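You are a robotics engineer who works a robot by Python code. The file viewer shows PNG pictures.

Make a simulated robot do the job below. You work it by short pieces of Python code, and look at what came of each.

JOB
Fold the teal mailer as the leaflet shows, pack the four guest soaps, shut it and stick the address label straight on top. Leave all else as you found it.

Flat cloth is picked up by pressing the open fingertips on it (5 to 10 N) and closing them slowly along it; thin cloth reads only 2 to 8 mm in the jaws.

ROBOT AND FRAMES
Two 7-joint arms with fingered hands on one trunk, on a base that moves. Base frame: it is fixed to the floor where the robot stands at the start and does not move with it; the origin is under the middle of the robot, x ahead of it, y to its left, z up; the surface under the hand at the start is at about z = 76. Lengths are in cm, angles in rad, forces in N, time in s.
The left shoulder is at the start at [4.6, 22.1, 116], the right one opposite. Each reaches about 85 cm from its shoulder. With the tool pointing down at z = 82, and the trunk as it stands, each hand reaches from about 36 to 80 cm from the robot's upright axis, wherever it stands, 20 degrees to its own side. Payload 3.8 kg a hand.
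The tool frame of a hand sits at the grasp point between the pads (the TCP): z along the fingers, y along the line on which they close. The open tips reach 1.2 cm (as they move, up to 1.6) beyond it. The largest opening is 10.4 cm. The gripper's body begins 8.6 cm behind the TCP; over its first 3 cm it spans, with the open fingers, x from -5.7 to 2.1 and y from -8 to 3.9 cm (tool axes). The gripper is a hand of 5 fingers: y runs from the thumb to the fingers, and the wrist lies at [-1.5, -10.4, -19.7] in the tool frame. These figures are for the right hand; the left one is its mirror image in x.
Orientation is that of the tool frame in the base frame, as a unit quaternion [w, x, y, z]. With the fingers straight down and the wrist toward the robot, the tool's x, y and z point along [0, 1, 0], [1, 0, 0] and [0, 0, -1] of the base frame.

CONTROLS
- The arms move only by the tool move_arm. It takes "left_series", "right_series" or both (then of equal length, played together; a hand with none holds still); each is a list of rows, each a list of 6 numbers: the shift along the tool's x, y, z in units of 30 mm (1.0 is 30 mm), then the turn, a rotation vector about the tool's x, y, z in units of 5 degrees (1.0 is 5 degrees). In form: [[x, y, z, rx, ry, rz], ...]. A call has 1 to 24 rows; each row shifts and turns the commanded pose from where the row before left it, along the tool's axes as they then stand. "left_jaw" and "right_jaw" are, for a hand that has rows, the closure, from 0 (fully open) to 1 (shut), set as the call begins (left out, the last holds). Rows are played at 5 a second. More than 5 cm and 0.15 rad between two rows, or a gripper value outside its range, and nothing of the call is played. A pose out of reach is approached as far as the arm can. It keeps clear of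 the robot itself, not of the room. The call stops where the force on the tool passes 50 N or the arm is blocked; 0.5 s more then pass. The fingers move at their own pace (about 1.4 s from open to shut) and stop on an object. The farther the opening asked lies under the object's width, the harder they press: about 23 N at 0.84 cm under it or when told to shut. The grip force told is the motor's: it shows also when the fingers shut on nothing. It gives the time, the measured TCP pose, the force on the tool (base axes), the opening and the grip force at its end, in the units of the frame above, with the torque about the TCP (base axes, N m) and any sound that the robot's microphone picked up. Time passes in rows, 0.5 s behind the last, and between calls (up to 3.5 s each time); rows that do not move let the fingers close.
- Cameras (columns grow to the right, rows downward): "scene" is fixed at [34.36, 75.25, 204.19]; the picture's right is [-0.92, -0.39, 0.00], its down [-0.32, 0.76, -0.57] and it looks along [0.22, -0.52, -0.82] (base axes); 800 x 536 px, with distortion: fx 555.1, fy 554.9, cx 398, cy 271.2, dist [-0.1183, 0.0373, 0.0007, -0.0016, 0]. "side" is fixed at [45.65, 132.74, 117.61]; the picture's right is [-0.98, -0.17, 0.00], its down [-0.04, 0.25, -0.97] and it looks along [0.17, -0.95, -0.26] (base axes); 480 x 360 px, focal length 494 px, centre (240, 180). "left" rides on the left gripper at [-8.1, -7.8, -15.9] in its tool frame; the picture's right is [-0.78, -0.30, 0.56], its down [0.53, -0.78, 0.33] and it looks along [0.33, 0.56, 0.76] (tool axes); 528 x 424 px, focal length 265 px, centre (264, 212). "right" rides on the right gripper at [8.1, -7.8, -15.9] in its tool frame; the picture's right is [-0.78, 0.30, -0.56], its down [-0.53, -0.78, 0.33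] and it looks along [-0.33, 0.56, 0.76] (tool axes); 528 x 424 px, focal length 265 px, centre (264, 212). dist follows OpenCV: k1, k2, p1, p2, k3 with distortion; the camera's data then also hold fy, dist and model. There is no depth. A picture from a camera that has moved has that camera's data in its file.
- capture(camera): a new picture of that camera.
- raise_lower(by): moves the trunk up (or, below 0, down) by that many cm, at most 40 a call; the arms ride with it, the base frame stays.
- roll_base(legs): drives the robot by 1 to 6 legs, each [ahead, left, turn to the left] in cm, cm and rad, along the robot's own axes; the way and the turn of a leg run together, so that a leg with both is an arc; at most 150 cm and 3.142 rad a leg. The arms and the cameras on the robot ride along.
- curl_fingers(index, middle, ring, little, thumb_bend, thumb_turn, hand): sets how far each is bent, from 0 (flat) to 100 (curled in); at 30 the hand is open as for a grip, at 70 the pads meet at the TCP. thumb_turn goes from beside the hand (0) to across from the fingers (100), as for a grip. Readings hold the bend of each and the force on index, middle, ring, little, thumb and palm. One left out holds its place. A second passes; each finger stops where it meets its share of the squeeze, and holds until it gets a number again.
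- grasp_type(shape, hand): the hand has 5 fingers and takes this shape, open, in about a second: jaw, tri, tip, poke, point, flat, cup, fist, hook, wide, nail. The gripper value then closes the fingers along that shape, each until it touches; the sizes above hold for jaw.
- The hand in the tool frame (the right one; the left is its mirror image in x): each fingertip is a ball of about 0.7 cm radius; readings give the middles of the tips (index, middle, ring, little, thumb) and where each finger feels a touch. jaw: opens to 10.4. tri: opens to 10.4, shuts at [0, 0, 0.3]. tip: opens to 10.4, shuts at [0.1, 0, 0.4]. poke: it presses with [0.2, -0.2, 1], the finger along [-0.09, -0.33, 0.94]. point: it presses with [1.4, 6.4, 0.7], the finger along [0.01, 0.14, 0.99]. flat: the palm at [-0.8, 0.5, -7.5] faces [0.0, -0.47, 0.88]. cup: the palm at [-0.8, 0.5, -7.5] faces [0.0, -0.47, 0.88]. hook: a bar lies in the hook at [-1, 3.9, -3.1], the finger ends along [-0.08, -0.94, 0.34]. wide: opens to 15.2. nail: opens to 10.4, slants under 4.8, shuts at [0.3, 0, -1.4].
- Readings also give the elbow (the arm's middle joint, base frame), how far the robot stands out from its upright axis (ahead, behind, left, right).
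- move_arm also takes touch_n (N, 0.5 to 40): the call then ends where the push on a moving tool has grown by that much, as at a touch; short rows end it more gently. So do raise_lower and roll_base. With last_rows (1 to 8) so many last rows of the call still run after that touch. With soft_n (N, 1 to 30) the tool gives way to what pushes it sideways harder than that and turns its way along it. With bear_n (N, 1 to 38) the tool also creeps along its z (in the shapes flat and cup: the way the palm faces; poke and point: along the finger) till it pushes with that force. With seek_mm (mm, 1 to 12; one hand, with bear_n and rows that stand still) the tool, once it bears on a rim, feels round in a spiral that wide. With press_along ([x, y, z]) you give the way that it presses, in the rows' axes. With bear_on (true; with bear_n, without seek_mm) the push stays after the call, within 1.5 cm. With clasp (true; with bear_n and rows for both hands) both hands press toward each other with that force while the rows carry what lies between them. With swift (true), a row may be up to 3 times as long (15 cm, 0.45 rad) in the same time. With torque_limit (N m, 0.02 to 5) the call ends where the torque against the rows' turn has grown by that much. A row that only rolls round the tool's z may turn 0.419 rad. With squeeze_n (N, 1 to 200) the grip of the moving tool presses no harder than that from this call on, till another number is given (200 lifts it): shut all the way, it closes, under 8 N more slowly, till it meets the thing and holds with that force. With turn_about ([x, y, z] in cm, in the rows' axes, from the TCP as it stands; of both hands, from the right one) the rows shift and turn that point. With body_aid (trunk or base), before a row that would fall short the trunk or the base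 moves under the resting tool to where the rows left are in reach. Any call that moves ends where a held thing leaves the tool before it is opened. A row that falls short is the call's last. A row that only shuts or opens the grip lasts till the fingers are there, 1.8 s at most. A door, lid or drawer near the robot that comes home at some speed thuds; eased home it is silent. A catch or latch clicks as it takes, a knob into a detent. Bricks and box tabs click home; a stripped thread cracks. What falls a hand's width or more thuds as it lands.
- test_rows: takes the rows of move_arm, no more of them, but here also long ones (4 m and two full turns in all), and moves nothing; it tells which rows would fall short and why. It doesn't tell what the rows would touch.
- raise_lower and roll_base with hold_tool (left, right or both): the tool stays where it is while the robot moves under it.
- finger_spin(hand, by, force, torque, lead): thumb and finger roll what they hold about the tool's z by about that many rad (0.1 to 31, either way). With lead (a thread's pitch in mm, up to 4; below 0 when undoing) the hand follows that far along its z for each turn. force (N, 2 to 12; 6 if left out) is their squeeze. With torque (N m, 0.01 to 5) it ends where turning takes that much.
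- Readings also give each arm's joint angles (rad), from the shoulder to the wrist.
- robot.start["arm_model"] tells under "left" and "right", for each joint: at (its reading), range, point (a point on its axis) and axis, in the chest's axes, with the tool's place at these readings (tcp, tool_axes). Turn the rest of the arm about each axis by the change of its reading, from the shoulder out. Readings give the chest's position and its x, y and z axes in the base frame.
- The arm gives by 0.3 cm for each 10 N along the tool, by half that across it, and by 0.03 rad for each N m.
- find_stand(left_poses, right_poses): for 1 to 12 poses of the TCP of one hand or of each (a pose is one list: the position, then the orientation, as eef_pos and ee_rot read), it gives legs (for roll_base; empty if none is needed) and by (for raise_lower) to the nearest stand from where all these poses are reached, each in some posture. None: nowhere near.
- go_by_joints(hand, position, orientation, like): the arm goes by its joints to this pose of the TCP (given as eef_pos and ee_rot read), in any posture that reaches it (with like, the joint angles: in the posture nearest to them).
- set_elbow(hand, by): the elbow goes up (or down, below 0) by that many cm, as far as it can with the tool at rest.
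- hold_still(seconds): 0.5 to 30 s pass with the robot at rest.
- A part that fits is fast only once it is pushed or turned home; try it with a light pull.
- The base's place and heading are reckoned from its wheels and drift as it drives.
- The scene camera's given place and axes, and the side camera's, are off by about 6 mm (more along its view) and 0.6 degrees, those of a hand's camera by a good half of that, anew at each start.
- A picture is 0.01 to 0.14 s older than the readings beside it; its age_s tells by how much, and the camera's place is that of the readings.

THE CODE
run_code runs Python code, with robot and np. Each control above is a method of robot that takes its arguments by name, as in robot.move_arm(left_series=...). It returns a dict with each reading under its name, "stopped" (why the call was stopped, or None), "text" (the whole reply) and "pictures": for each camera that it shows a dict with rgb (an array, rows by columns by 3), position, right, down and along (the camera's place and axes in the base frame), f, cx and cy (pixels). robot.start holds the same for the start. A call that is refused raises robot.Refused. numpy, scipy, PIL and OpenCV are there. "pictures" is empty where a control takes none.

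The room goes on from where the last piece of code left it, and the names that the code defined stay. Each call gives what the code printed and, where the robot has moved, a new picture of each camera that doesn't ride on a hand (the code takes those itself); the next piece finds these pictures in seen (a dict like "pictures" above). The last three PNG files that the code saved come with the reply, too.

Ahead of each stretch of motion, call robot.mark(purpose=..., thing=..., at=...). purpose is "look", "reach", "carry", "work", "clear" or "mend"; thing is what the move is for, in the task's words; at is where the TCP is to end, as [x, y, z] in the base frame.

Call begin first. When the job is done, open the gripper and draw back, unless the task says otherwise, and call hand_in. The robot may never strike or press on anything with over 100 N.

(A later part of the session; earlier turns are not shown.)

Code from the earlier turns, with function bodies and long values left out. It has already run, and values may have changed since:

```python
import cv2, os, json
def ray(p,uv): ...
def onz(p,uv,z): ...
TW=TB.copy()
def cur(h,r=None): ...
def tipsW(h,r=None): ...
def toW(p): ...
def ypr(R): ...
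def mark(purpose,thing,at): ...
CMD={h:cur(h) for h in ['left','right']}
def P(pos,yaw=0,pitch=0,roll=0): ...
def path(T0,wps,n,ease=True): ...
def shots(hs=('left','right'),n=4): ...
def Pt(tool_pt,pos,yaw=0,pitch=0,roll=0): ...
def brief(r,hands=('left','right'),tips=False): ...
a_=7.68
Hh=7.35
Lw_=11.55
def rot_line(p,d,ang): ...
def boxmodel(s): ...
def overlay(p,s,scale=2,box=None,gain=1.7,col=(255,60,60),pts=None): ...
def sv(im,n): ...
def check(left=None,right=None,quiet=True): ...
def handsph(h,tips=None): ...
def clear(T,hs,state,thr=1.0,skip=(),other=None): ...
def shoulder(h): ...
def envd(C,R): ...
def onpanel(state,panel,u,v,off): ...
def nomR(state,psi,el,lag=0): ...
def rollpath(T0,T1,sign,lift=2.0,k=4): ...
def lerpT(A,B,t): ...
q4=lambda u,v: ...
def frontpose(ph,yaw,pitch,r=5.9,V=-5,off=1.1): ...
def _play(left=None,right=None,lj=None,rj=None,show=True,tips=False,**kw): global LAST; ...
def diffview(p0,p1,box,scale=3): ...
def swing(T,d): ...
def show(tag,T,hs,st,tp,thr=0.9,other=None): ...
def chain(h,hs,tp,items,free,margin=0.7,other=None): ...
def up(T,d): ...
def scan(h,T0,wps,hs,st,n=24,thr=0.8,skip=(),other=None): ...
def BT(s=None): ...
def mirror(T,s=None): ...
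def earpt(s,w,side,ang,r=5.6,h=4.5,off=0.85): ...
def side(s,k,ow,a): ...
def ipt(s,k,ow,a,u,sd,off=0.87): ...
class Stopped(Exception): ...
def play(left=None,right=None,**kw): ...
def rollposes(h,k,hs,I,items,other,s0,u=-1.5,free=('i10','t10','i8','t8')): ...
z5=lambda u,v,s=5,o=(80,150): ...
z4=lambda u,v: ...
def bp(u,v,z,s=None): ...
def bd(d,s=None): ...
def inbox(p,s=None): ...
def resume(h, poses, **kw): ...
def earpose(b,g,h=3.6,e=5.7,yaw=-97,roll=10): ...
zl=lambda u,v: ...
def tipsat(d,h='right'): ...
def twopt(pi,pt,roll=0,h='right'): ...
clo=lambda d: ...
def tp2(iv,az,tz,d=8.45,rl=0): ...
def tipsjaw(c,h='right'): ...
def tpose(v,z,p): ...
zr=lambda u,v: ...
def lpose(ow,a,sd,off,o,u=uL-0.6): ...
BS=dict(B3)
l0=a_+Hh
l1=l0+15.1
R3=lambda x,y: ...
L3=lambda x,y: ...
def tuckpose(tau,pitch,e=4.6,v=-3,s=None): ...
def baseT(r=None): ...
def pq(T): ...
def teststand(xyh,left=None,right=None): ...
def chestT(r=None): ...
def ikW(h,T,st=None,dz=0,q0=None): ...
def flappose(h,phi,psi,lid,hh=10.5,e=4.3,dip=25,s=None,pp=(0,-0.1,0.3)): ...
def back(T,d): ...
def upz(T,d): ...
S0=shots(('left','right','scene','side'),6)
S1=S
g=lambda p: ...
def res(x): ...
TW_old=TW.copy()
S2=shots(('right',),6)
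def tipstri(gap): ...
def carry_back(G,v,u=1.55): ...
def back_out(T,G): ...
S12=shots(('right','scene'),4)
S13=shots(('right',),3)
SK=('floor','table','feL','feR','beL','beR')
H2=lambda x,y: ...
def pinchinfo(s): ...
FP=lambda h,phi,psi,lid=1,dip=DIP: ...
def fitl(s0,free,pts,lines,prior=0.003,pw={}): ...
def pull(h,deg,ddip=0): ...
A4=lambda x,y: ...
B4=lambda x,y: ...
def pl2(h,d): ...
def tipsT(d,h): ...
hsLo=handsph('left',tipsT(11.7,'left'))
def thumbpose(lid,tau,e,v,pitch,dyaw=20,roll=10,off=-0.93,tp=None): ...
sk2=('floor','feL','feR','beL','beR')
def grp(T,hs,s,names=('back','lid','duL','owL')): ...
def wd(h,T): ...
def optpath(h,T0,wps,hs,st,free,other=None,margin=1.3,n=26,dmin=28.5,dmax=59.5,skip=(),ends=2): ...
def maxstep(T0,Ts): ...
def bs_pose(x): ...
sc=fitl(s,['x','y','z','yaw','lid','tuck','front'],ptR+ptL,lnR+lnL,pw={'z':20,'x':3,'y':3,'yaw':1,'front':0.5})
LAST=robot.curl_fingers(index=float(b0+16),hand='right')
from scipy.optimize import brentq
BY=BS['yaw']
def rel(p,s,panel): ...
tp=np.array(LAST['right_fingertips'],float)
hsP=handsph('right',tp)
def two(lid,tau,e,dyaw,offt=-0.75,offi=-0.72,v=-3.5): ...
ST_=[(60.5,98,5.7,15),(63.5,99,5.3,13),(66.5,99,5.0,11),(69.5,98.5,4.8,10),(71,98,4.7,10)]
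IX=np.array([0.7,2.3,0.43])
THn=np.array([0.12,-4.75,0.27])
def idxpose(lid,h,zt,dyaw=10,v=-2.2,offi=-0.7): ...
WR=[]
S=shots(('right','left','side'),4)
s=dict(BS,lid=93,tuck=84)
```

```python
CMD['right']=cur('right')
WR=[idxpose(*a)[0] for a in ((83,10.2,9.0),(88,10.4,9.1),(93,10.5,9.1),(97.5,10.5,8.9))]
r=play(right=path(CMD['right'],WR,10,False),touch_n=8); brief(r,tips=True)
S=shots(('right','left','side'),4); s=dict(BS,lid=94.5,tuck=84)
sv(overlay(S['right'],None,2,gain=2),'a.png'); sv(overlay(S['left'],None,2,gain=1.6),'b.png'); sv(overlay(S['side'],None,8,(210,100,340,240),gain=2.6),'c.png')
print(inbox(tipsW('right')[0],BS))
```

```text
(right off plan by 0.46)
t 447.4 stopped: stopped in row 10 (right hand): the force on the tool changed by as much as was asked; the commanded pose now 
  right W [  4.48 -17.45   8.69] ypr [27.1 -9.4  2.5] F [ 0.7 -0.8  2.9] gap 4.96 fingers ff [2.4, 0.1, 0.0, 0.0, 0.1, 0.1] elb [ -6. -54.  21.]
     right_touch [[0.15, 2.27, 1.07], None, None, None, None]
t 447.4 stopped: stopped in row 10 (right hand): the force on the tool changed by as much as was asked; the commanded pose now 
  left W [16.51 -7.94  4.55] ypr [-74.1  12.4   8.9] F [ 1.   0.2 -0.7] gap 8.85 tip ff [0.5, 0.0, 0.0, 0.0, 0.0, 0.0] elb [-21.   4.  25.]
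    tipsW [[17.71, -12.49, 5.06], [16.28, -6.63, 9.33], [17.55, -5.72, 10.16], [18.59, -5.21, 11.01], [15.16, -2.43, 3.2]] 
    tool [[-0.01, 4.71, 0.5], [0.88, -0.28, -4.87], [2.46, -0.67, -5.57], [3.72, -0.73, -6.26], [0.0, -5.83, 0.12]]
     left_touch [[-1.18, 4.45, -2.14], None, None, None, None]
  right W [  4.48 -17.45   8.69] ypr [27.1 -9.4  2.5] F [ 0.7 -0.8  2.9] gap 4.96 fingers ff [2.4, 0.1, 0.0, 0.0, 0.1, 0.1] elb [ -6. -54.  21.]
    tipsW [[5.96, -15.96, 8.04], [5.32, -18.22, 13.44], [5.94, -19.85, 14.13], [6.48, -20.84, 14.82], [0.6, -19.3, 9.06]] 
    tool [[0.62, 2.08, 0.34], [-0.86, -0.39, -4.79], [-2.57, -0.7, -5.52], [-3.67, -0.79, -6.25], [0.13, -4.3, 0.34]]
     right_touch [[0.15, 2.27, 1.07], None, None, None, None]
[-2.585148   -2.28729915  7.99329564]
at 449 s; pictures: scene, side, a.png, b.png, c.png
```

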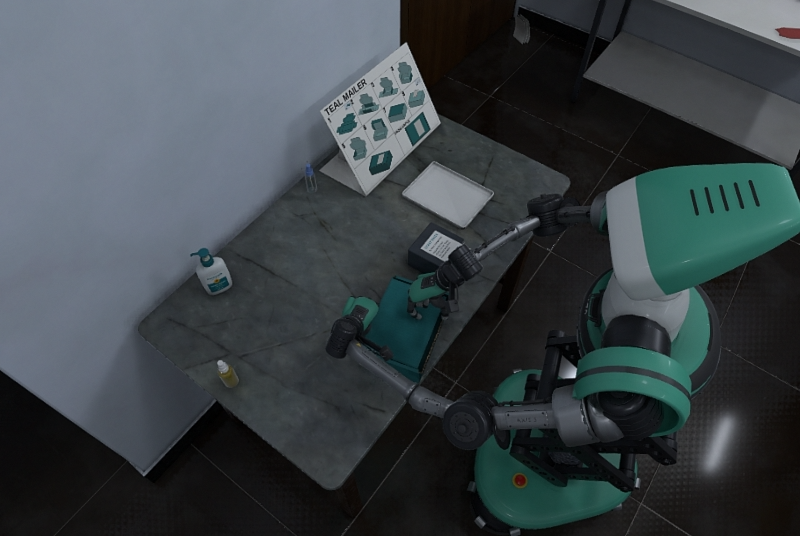

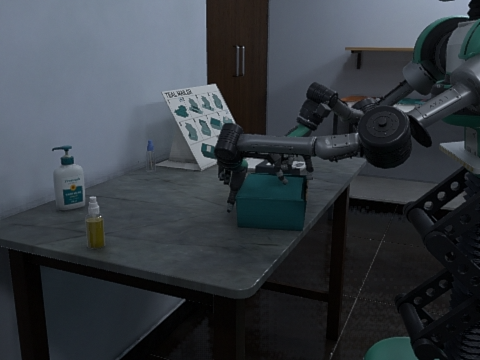

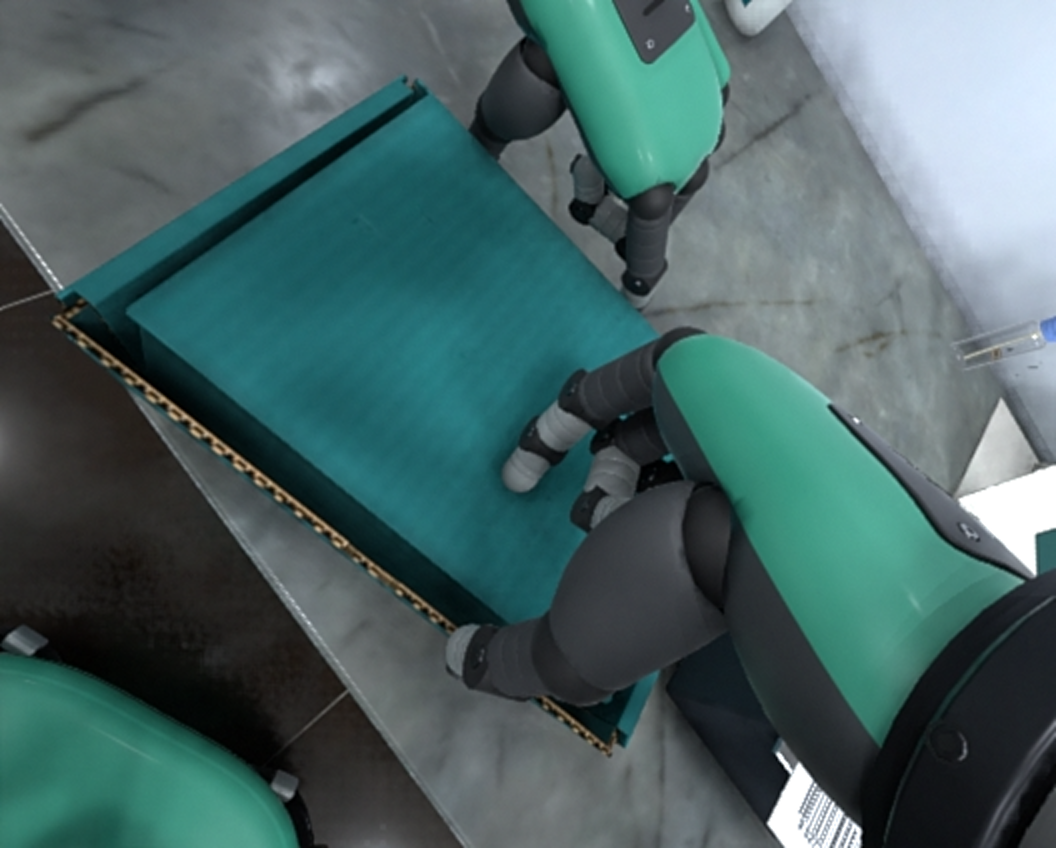

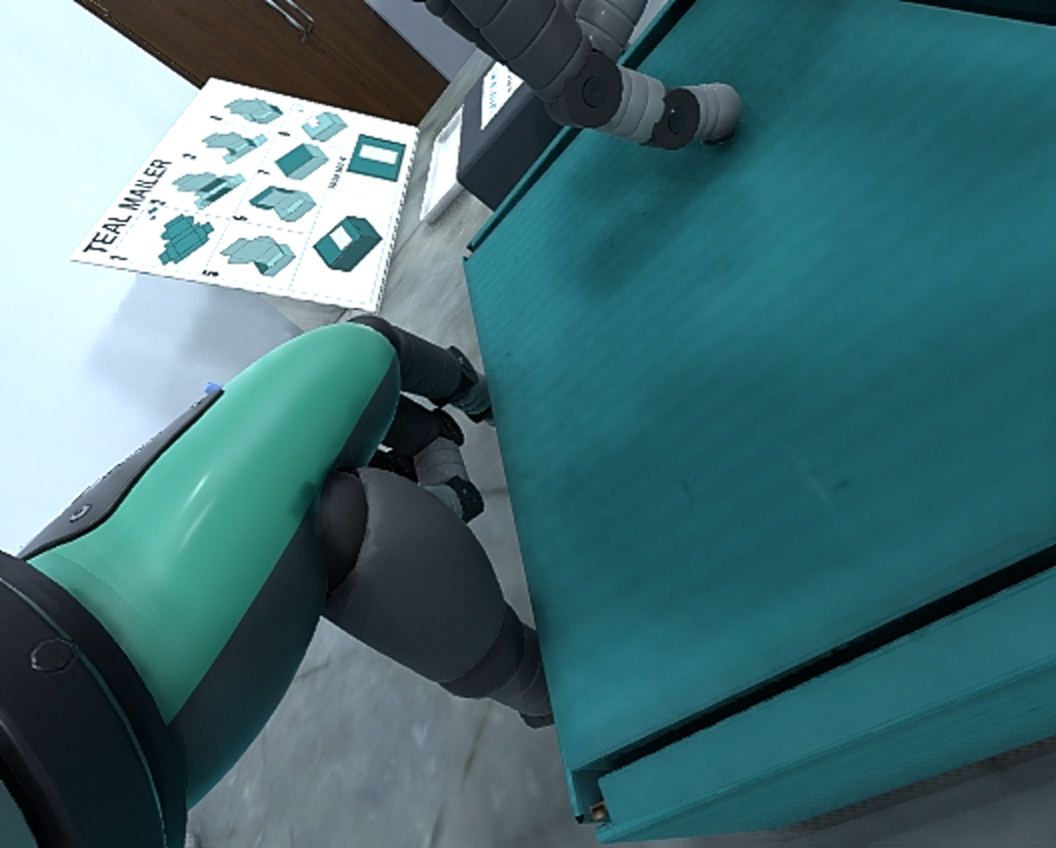

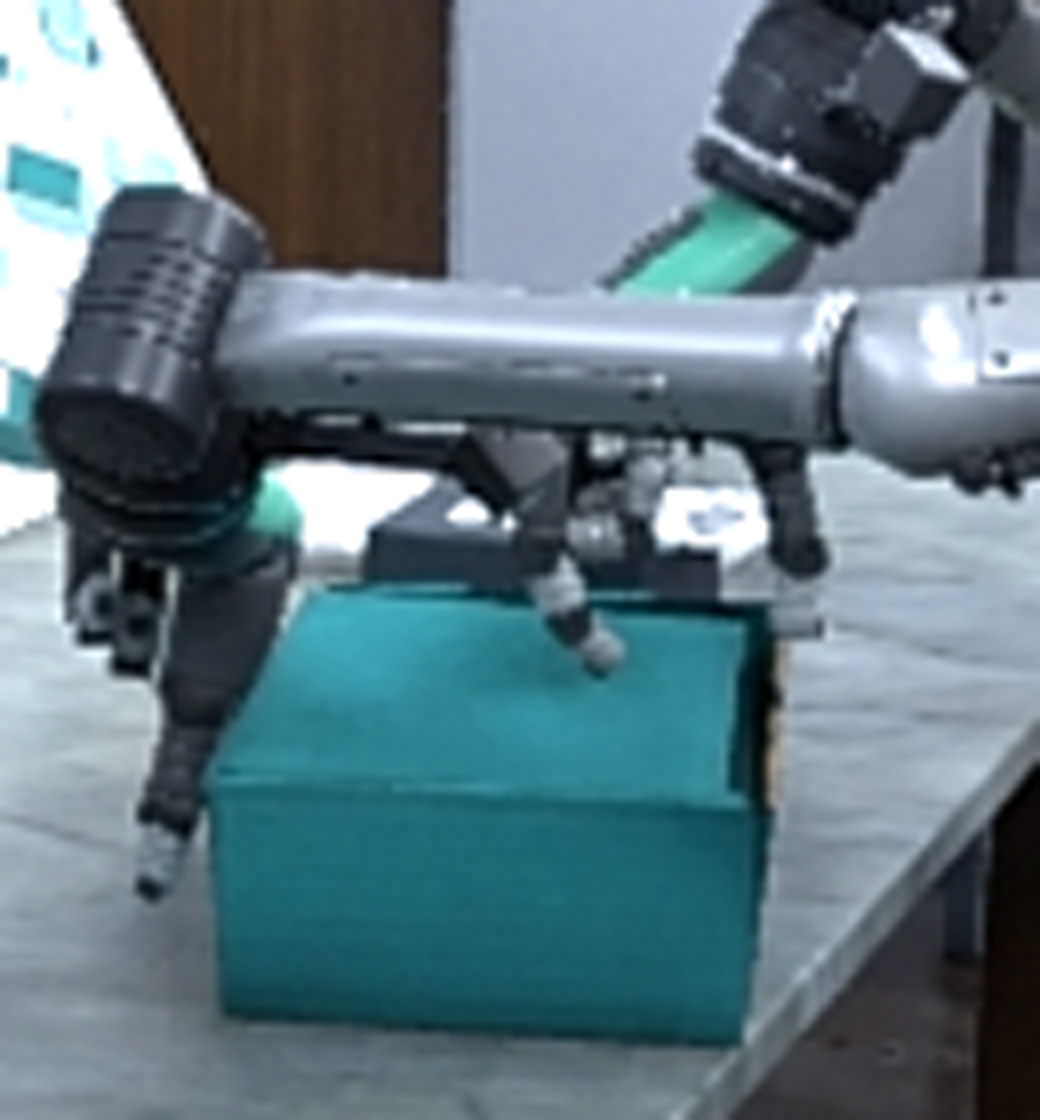

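```python
SB=S
sv(overlay(S13['right'],None,6,(335,35,528,165),gain=1.3),'a.png')
sv(overlay(S12['right'],None,6,(310,55,500,170),gain=1.3),'b.png')
sv(overlay(S1['right'],None,5,(40,175,240,360),gain=1.6),'c.png')
```

```text
at 449 s; pictures: a.png, b.png, c.png
```

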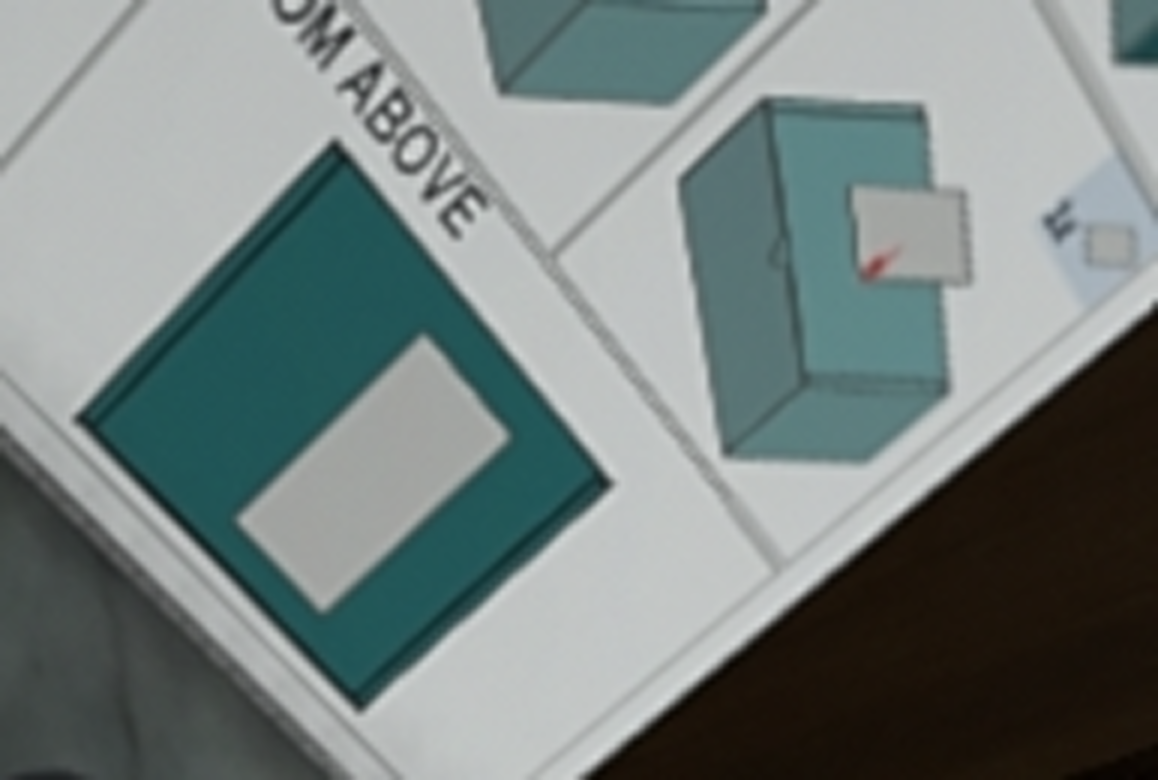

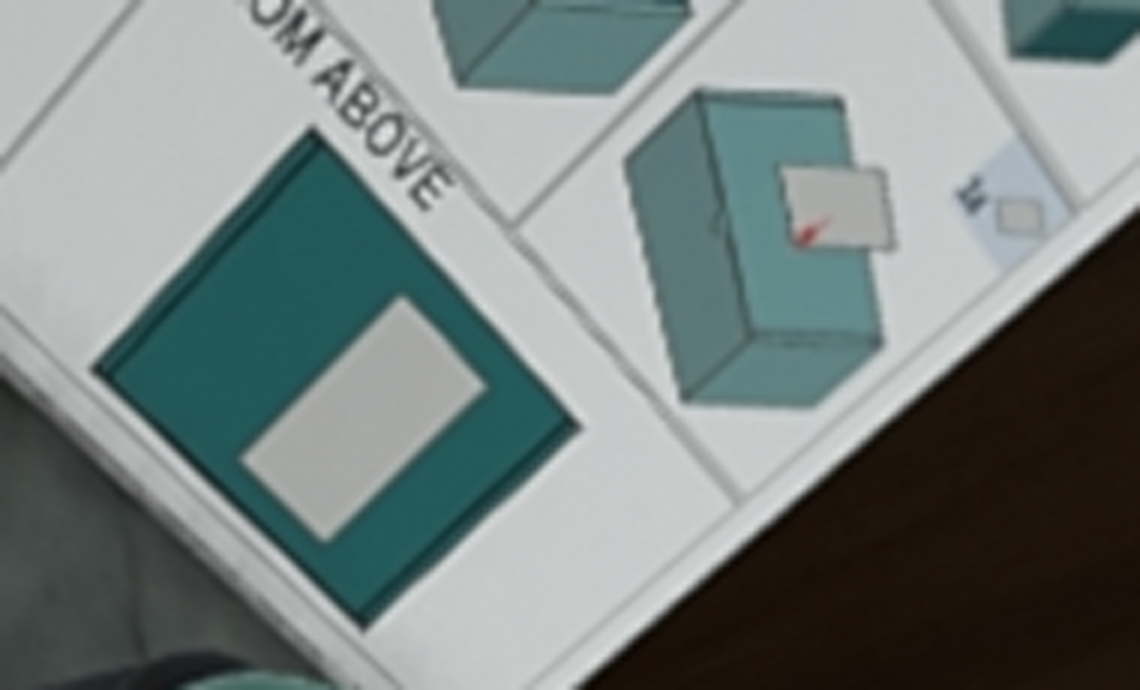

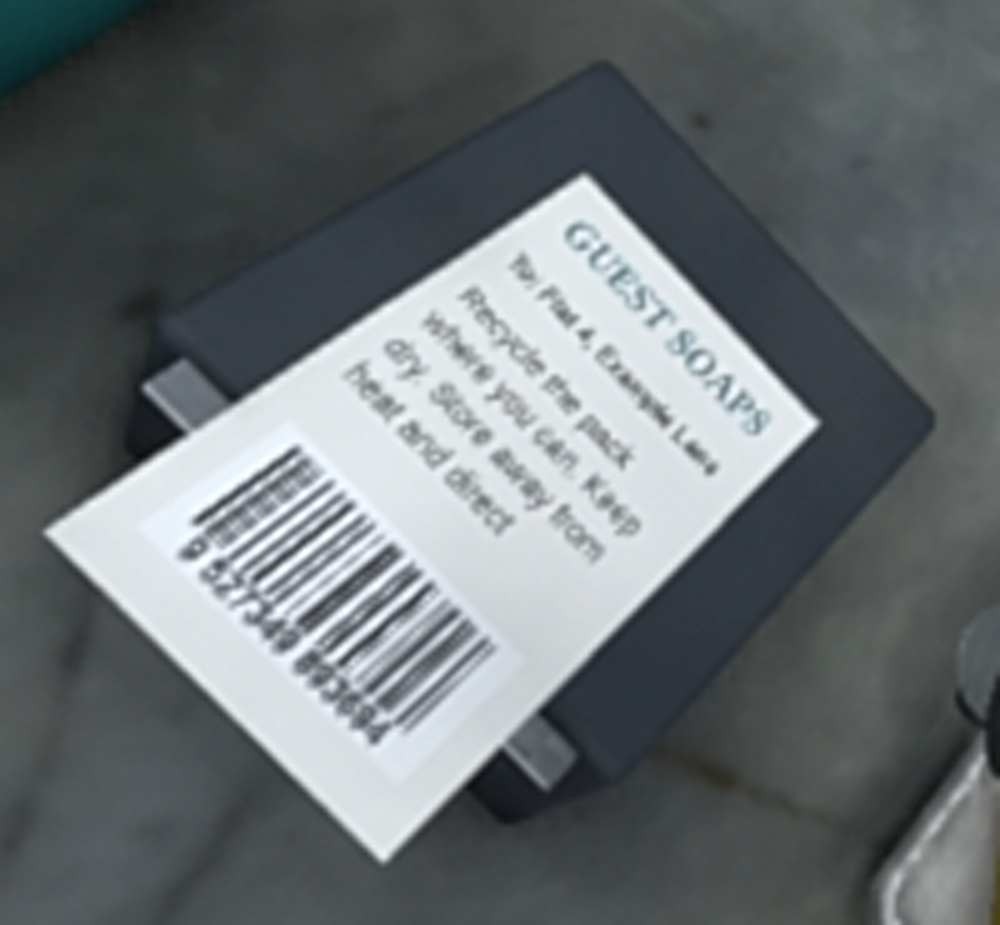

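```python
for box,lab in (([(336,138),(614,483),(360,714),(74,418)],[(424,331),(513,436),(323,617),(233,520)]),([(313,124),(584,426),(364,634),(91,369)],[(402,293),(489,386),(325,546),(238,459)])):
    Hm=cv2.getPerspectiveTransform(np.float32(box),np.float32([(7.85,11.85),(7.85,-11.85),(-7.85,-11.85),(-7.85,11.85)]))
    q=cv2.perspectiveTransform(np.float32([lab]),Hm)[0]; print(q.round(2).tolist(),q.mean(0).round(2))
C5=lambda x,y:(40+x/5,175+y/5)
def rayW(p,uv,Tw):
    Ti=np.linalg.inv(Tw); return (Ti@np.r_[p['position'],1])[:3],Ti[:3,:3]@ray(p,uv)
def triW(obs):
    A=np.zeros((3,3));b=np.zeros(3); R_=[rayW(*o) for o in obs]
    for o,d in R_: M=np.eye(3)-np.outer(d,d);A+=M;b+=M@o
    X=np.linalg.solve(A,b); return X.round(2),[round(float(np.linalg.norm(np.cross(X-o,d))),2) for o,d in R_]
p1,p0,p2=S1['right'],S0['right'],S2['right']
print('near L',triW([(p1,C5(43,532),TW),(p0,H2(449,516),TW_old)]))
print('near R',triW([(p1,C5(384,865),TW),(p0,H2(546,574),TW_old)]))
print('far L',triW([(p1,C5(585,171),TW),(p0,H2(499,389),TW_old)]))
print('far R',triW([(p1,C5(821,423),TW),(p2,H2(290,127),TW)]))
print('disp far R',triW([(p1,C5(937,420),TW),(p2,H2(383,177),TW)]))
print('disp near R',triW([(p1,C5(620,780),TW),(p2,H2(25,230),TW)]))
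for z in (7.0,7.3):
    print(z,[toW(onz(p1,C5(*q),76+z))[:2].round(2).tolist() for q in ((43,532),(384,865),(821,423),(585,171),(141,385),(548,790),(165,318),(620,780),(937,420),(607,58))])
sv(overlay(S0['right'],None,6,(185,165,315,300),gain=1.5),'a.png')
```

```text
[[5.710000038146973, 1.7899999618530273], [5.78000020980835, -5.809999942779541], [-5.920000076293945, -5.880000114440918], [-5.860000133514404, 1.8300000429153442]] [-0.08 -2.02]
[[5.659999847412109, 1.7300000190734863], [5.730000019073486, -5.909999847412109], [-5.920000076293945, -5.869999885559082], [-5.880000114440918, 1.8600000143051147]] [-0.1  -2.05]
near L (array([  6.87, -34.4 ,   7.8 ]), [0.08, 0.08])
near R (array([  7.36, -41.97,   7.89]), [0.06, 0.06])
far L (array([ 18.21, -33.58,   7.84]), [0.03, 0.03])
far R (array([ 18.79, -41.24,   7.79]), [0.04, 0.04])
disp far R (array([ 21.55, -43.08,   7.43]), [0.06, 0.06])
disp near R (array([ 10.95, -43.85,   7.33]), [0.02, 0.02])
7.0 [[6.94, -34.29], [7.47, -42.08], [19.23, -41.28], [18.68, -33.4], [9.33, -32.92], [10.05, -43.09], [10.29, -32.05], [11.07, -43.9], [21.79, -43.12], [21.05, -31.26]]
7.3 [[6.89, -34.35], [7.42, -42.06], [19.05, -41.26], [18.5, -33.47], [9.25, -32.99], [9.97, -43.05], [10.2, -32.13], [10.98, -43.85], [21.58, -43.08], [20.85, -31.36]]
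at 449 s; pictures: a.png
```

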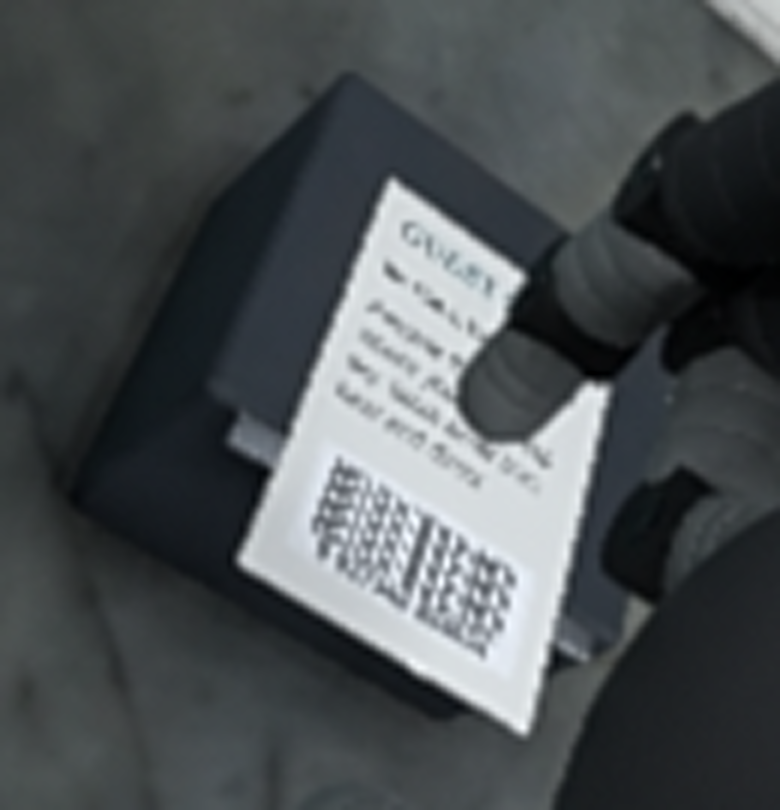

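```python
pr,pl=SB['right'],SB['left']
ptR=[(pr,('lid',l1,10.75),H2(126,311)),(pr,('lid',l0,10.75),H2(428,96)),(pr,('front',-a_-Hh,Lw_),H2(56,320)),(pr,('front',-a_-Hh,-Lw_),H2(611,752))]
lnR=[(pr,'lid',(l1,-10),(l1,10),[H2(510,622)]),(pr,'lid',(l0,-10),(l0,10),[H2(660,335)])]
ptL=[(pl,('lid',l0,-10.75),H2(466,258)),(pl,('lid',l0,10.75),H2(572,772))]
lnL=[(pl,'lid',(l0,10.75),(l0+9,10.75),[H2(1050,545)]),(pl,'lid',(l0,-10.75),(l0+9,-10.75),[H2(695,2)]),(pl,'lid',(l1,-10),(l1,10),[H2(905,2),H2(1054,26)])]
sc=fitl(dict(BS,lid=95,tuck=84),['x','y','z','yaw','lid','front'],ptR+ptL,lnR+lnL,pw={'z':8,'lid':0.5,'front':0.5})
BS.update({k:sc[k] for k in ('x','y','yaw','lid','tuck','front')}); BS['z']=-0.05; BY=BS['yaw']
LY=3.9; LC=np.array([12.81,-37.8,7.8]); ld=np.array([np.cos(np.radians(LY)),np.sin(np.radians(LY)),0])
PK=LC-ld*(5.7-1.15); PP=np.array([0.08,-0.15,0.33]); print(PK)
PLc=bp(0.35-5.7*0.98+1.15,-2,9.6,BS)
for dy in (0,20,35):
  for pi in (78,68):
    G=Pt(PP,PK,LY+dy,pi,0); Q=Pt(PP,PLc,BY+dy,pi,0)
    hs=handsph('right',tipsT(4.4,'right'))
    print(dy,pi,clear(G,hs,BS,1.5),'|',ikW('right',G)[0].round(2),ikW('right',G)[4].round(0),'|',ikW('right',Q)[0].round(2),ikW('right',Q)[4].round(0))
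    print('   ',check(right=path(cur('right'),[upz(back(G,8),6),back(G,4),G,upz(G,4),upz(Q,3),Q],24)))
```

```text
{'x': 7.61, 'y': -13.01, 'z': -0.09, 'yaw': 16.92, 'lid': 94.14, 'front': 85.24} res [-3.7 -0.2 -1.3 -0.7 -2.2 -1.3 -1.4 -2.  -0.7  5.8 -0.  -1.3  0.8  2.1
  5.2  0.9 -0.8 -0.7]
[  8.27053653 -38.10946957   7.8       ]
0 78 {'disp': 't10 1.4', 'label': 't10 0.2'} | [-0.37  0.33 -0.35  1.85  0.88  1.01 -0.83] [ -4. -31. -27.] | [ 0.02  0.17 -0.84  1.64  0.99  1.04 -1.11] [  6. -25. -29.]
right hand would fall short: row 5, 6, 7, 8, 9, 10, 11 (row 5: joint 4 at its end (1 is at the shoulder); short by 1.8 cm and 0.087 rad; another posture of the arm reaches the last pose; with body_aid the robot looks for a place from which the rows are in reach)
    False
0 68 {'label': 't10 0.1'} | [-0.44  0.32 -0.31  2.01  1.08  0.82 -1.02] [ -6. -30. -27.] | [-0.03  0.17 -0.82  1.79  1.22  0.91 -1.34] [  5. -25. -29.]
right hand would fall short: row 5, 6, 7, 8, 9, 10, 11, 12 (row 5: joint 4 at its end (1 is at the shoulder); short by 2.0 cm and 0.087 rad; another posture of the arm reaches the last pose; with body_aid the robot looks for a place from which the rows are in reach)
    False
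20 78 {'disp': 't10 1.3', 'label': 't10 0.2', 'table': 'flange 1.4'} | [-0.46  0.33 -0.12  1.86  0.39  0.78 -0.18] [ -6. -31. -26.] | [-0.11  0.22 -0.6   1.74  0.52  0.66 -0.53] [  3. -27. -29.]
right hand would fall short: row 5, 6, 7, 8, 9, 10, 11, 12, 13, 14 (row 5: joint 4 at its end (1 is at the shoulder); short by 3.0 cm and 0.14 rad; another posture of the arm reaches the last pose; with body_aid the robot looks for a place from which the rows are in reach)
    False
20 68 {'label': 't10 0.1'} | [-0.53  0.26 -0.03  2.02  0.32  0.5  -0.13] [ -8. -29. -26.] | [-0.24  0.09 -0.47  1.89  0.41  0.35 -0.51] [ -0. -23. -29.]
right hand would fall short: row 5, 6, 7, 8, 9, 10, 11, 12, 13 (row 5: joint 4 at its end (1 is at the shoulder); short by 2.7 cm and 0.105 rad; another posture of the arm reaches the last pose; with body_aid the robot looks for a place from which the rows are in reach)
    False
35 78 {'disp': 't10 1.3', 'label': 't10 0.2', 'table': 'flange 0.0'} | [-0.41  0.53 -0.12  1.79  0.28  0.83  0.14] [ -4. -36. -24.] | [-0.04  0.36 -0.58  1.73  0.29  0.61 -0.08] [  5. -31. -28.]
right hand would fall short: row 5, 6, 7, 8, 9, 10, 11, 12, 13, 14 (row 5: joint 4 at its end (1 is at the shoulder); short by 2.8 cm and 0.105 rad; another posture of the arm reaches the last pose; with body_aid the robot looks for a place from which the rows are in reach)
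    False
35 68 {'label': 't10 0.1'} | [-0.49  0.63 -0.09  1.95  0.41  0.6   0.06] [ -5. -39. -22.] | [-0.11  0.34 -0.5   1.89  0.18  0.32  0.  ] [  3. -31. -28.]
right hand would fall short: row 5, 6, 7, 8, 9, 10, 11, 12, 13 (row 5: joint 4 at its end (1 is at the shoulder); short by 2.3 cm and 0.087 rad; another posture of the arm reaches the last pose; with body_aid the robot looks for a place from which the rows are in reach)
    False
at 453 s; pictures: scene, side
```

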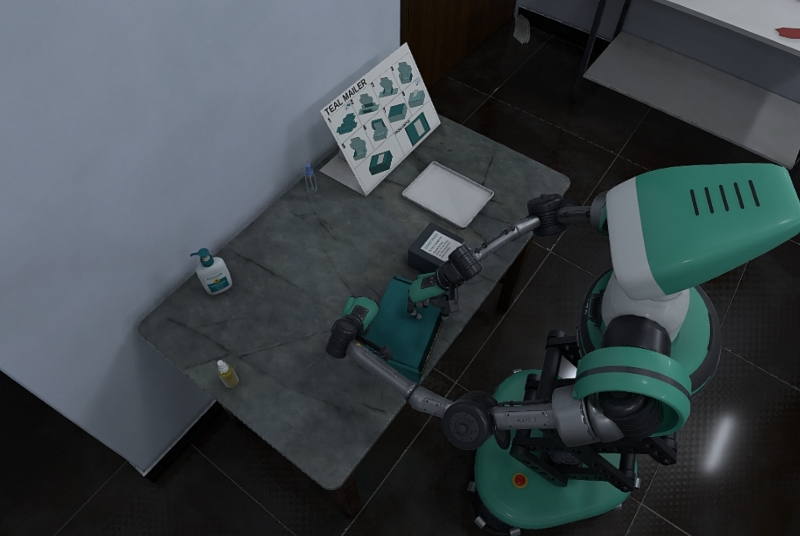

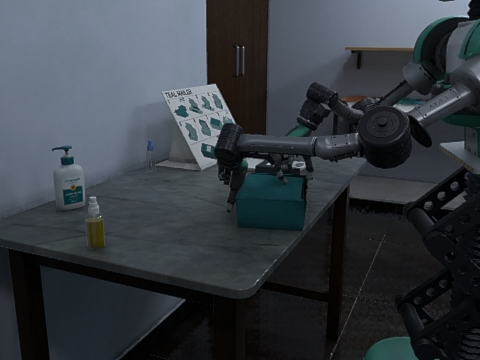

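```python
PI_=77
G=Pt(PP,PK,LY,PI_,0); GPre=G.copy(); GPre[:3,3]-=ld*4.0
TR=cur('right'); CMD['right']=TR.copy(); hs44=handsph('right',tipsT(4.8,'right'))
A1=upz(TR,2.0); A1=rot_line(A1[:3,3],-bd([0,1,0],BS),6)@A1
A2=P([3.5,-21,13.5],20,35,0); A3=P([2.5,-30,11.5],9,66,0)
WR=optpath('right',TR,[A1,A2,A3,GPre],hs44,BS,[1,2],skip=SK,n=22,dmin=30,margin=1.8,ends=1)
for T in WR: print(T[:3,3].round(1),ypr(T[:3,:3]).round(0),round(wd('right',T),1))
scan('right',TR,WR,hs44,BS,30,1.2,skip=('floor','feL','feR','beL','beR'))
PR=path(TR,WR,17); print(maxstep(TR,PR),check(right=PR+[G]))
TL=cur('left'); CMD['left']=TL.copy()
LW=P(bp(6.0,3.5,13.5,BS),BY-85,14,5)
L1=TL.copy(); L1[:3,3]+=bd([0.9,0.3,2.0],BS); L2=lerpT(TL,LW,0.6); L2[:3,3]=bp(9.8,3.2,11,BS)
PL=path(TL,[L1,L2,LW],12); PL+=[PL[-1]]*5
scan('left',TL,[L1,L2,LW],hsLo,BS,16,0.6,skip=sk2); print(check(left=PL,right=PR))
for a,b in zip(PL,PR):
    c=clear(b,hs44,None,2.5,skip=('table','disp','label'),other=(a,hsLo))
    if c: print(c)
```

```text
[  4.5 -17.4  10.7] [27. -3.  1.] 38.3
[  4.7 -22.1  12.8] [19. 23. -5.] 31.1
[  4.4 -31.4  10.3] [ 8. 56. -4.] 32.8
[  4.  -38.5   8. ] [ 4. 77.  0.] 40.5
0 [  4.5 -17.4   9.9] {'lid': 'i10 1.1'}
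(np.float64(5.903130134531558), np.float64(2.0159444778664244)) True
True
at 456 s; pictures: scene, side
```

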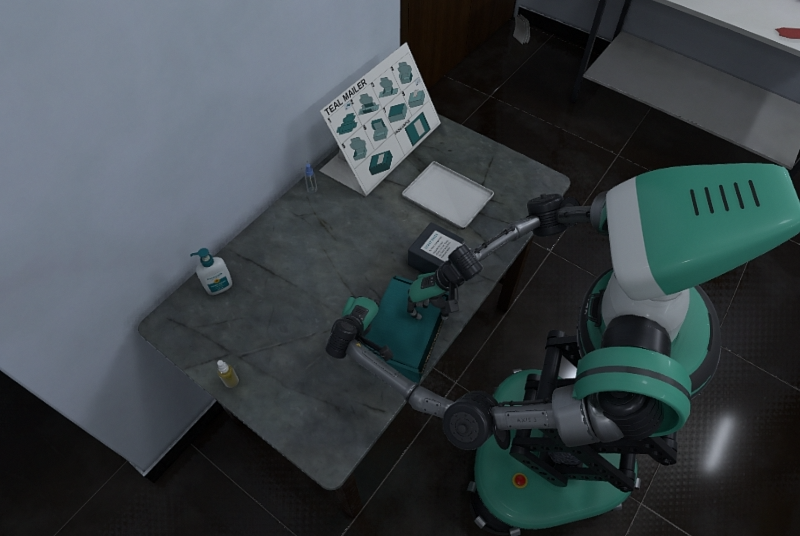

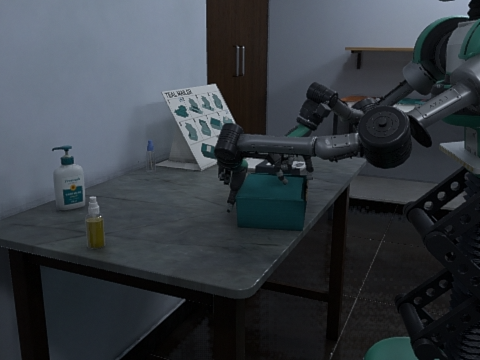

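```python
mark('reach','address label',G[:3,3])
try: r=play(left=PL,right=PR,rj=float(clo(4.8)),lj=1.0,squeeze_n=12)
except Stopped as e: print('STOP',e)
brief(LAST,tips=True)
S=shots(('right','left','side'),5)
LAB=np.array([[6.87,-34.4,7.8],[7.36,-41.97,7.8],[18.79,-41.24,7.8],[18.21,-33.58,7.8]])
sv(overlay(S['right'],None,2,gain=1.6,pts=list(LAB)+list(tipsW('right')[[0,4]])),'a.png'); sv(overlay(S['left'],BS,2,gain=1.5,pts=list(LAB)),'b.png'); sv(overlay(S['side'],None,7,(210,100,370,250),gain=2.2),'c.png')
```

```text
t 460.5 stopped: 
  left W [12.38 -7.92 13.7 ] ypr [-68.2  14.    5.2] F [-0.3 -0.3  0.3] gap 0.0 tip ff [0.0, 0.0, 0.0, 0.1, 0.0, 0.1] elb [-26.   9.  25.]
  right W [  3.87 -38.49   8.11] ypr [ 4.3 77.4  0. ] F [-0.3  0.6 -0.3] gap 3.38 tip ff [0.1, 0.0, 0.1, 0.0, 0.0, 0.1] elb [-15. -69.  21.]
t 460.5 stopped: 
  left W [12.38 -7.92 13.7 ] ypr [-68.2  14.    5.2] F [-0.3 -0.3  0.3] gap 0.0 tip ff [0.0, 0.0, 0.0, 0.1, 0.0, 0.1] elb [-26.   9.  25.]
    tipsW [[12.4, -8.25, 13.39], [12.18, -6.31, 18.83], [13.46, -5.28, 19.68], [14.32, -4.62, 20.45], [12.34, -7.35, 13.25]] 
    tool [[-0.13, 0.23, 0.37], [0.87, -0.29, -5.3], [2.51, -0.59, -6.1], [3.62, -0.71, -6.82], [0.13, -0.64, 0.32]]
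  right W [  3.87 -38.49   8.11] ypr [ 4.3 77.4  0. ] F [-0.3  0.6 -0.3] gap 3.38 tip ff [0.1, 0.0, 0.1, 0.0, 0.0, 0.1] elb [-15. -69.  21.]
    tipsW [[4.79, -38.42, 10.35], [-0.81, -39.71, 8.78], [-1.46, -41.47, 8.63], [-2.1, -42.62, 8.7], [3.66, -38.51, 5.65]] 
    tool [[0.0, 2.39, 0.4], [-0.86, -0.39, -4.79], [-2.57, -0.7, -5.52], [-3.67, -0.79, -6.25], [0.0, -2.45, 0.33]]
at 461 s; pictures: scene, side, a.png, b.png, c.png
```

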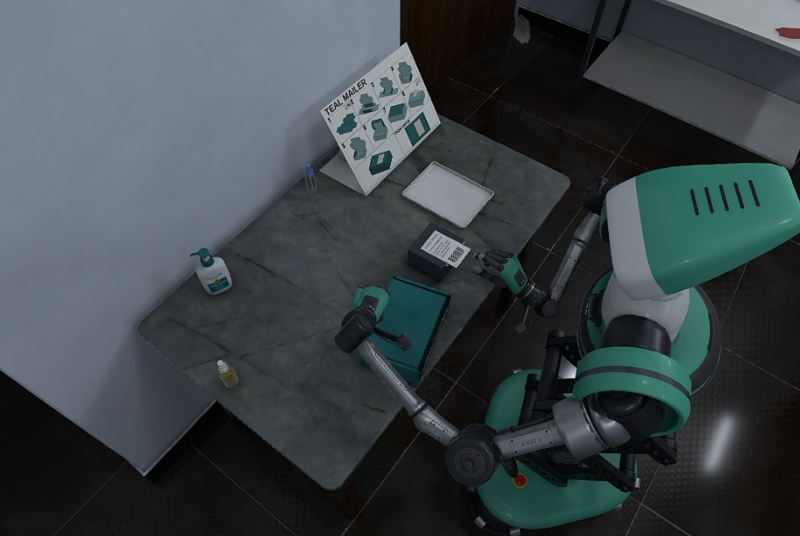

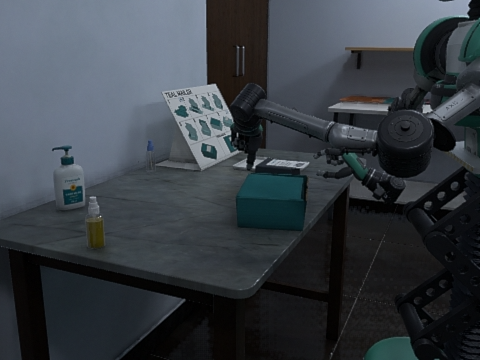

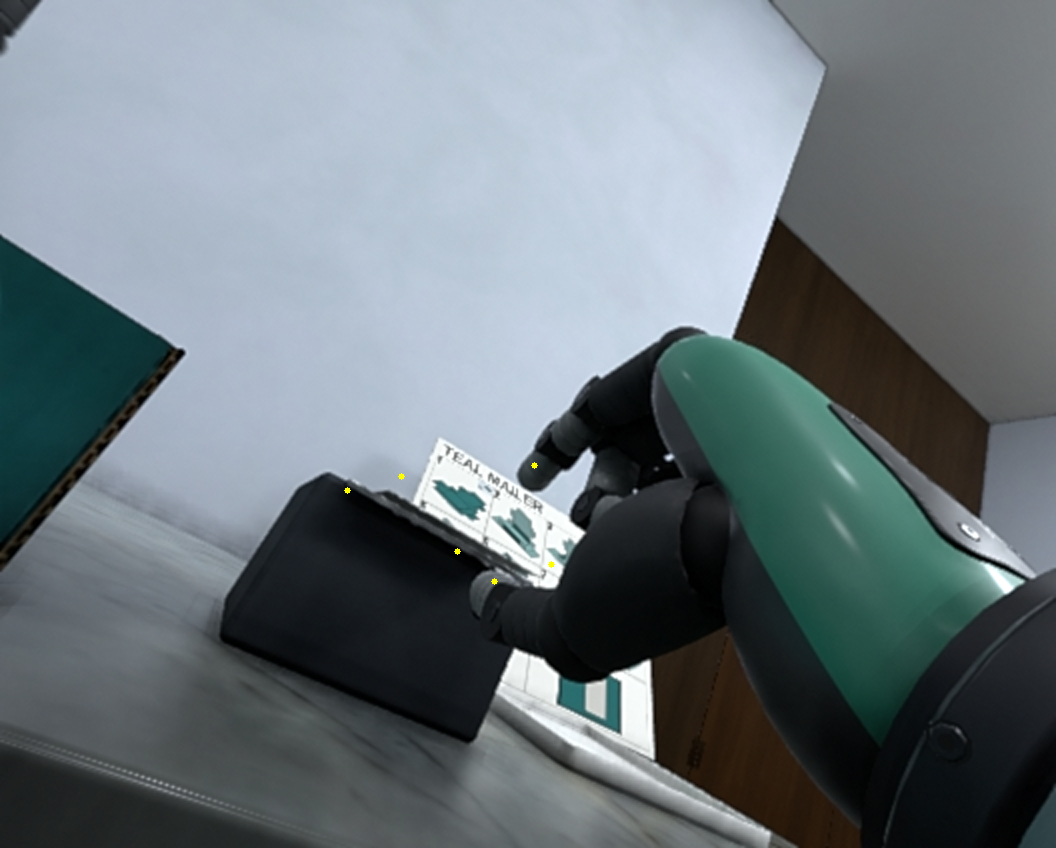

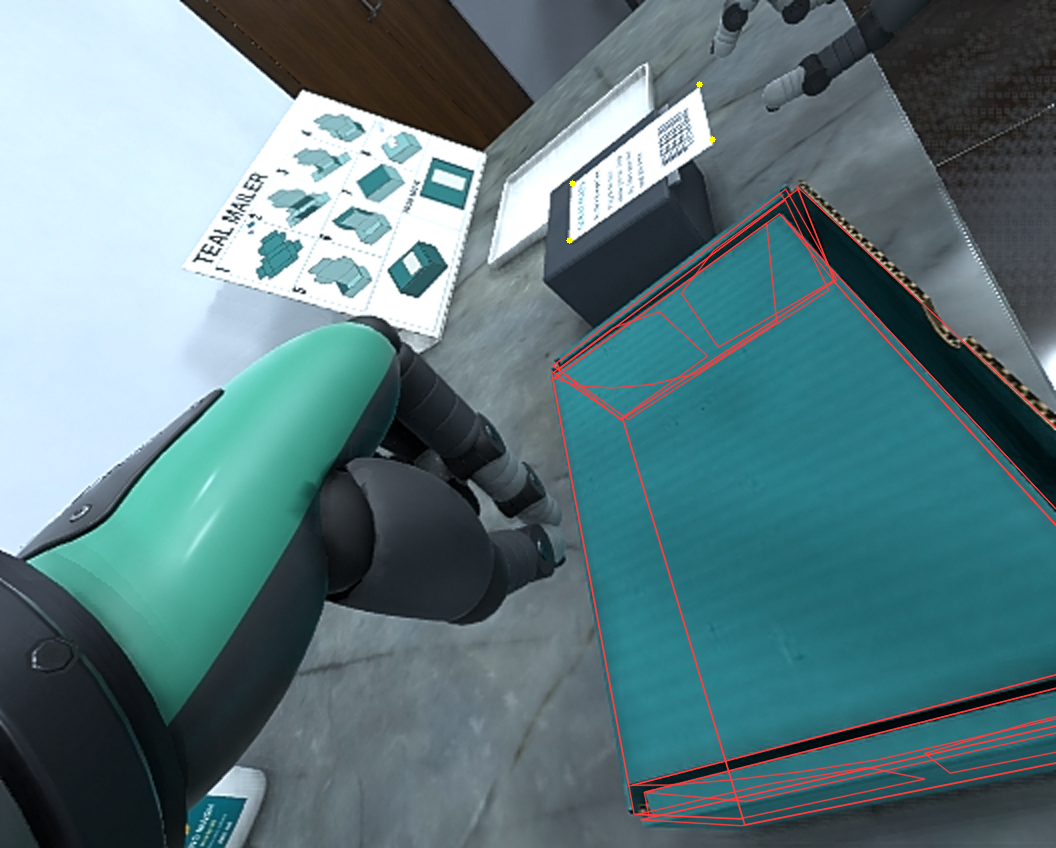

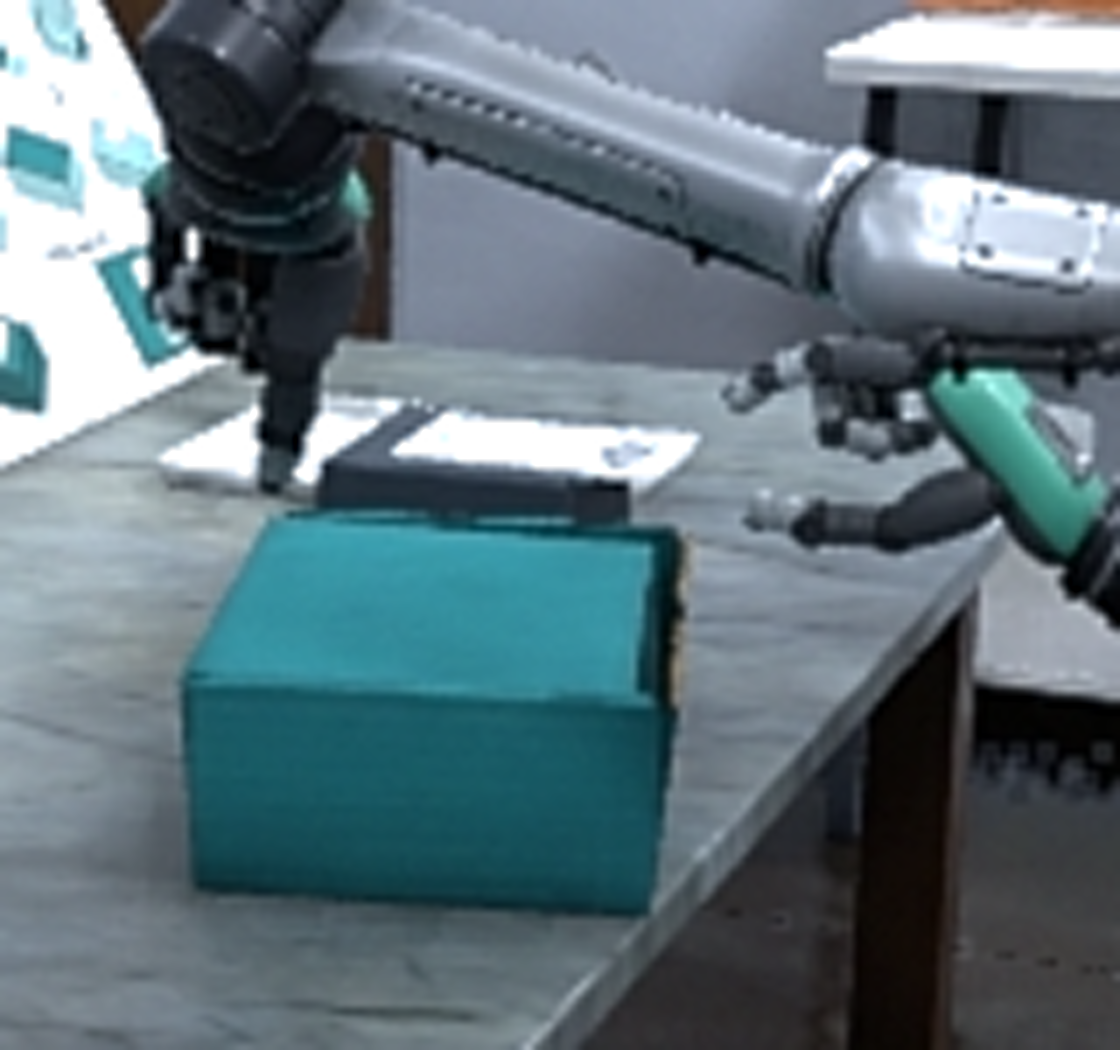

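```python
sv(overlay(S['right'],None,8,(150,215,295,320),gain=2.2,pts=list(LAB)+list(tipsW('right')[[0,4]])),'a.png'); sv(overlay(S['left'],None,8,(265,0,405,130),gain=1.4,pts=list(LAB)+list(tipsW('right')[[0,4]])),'b.png')
```

```text
at 461 s; pictures: a.png, b.png
```

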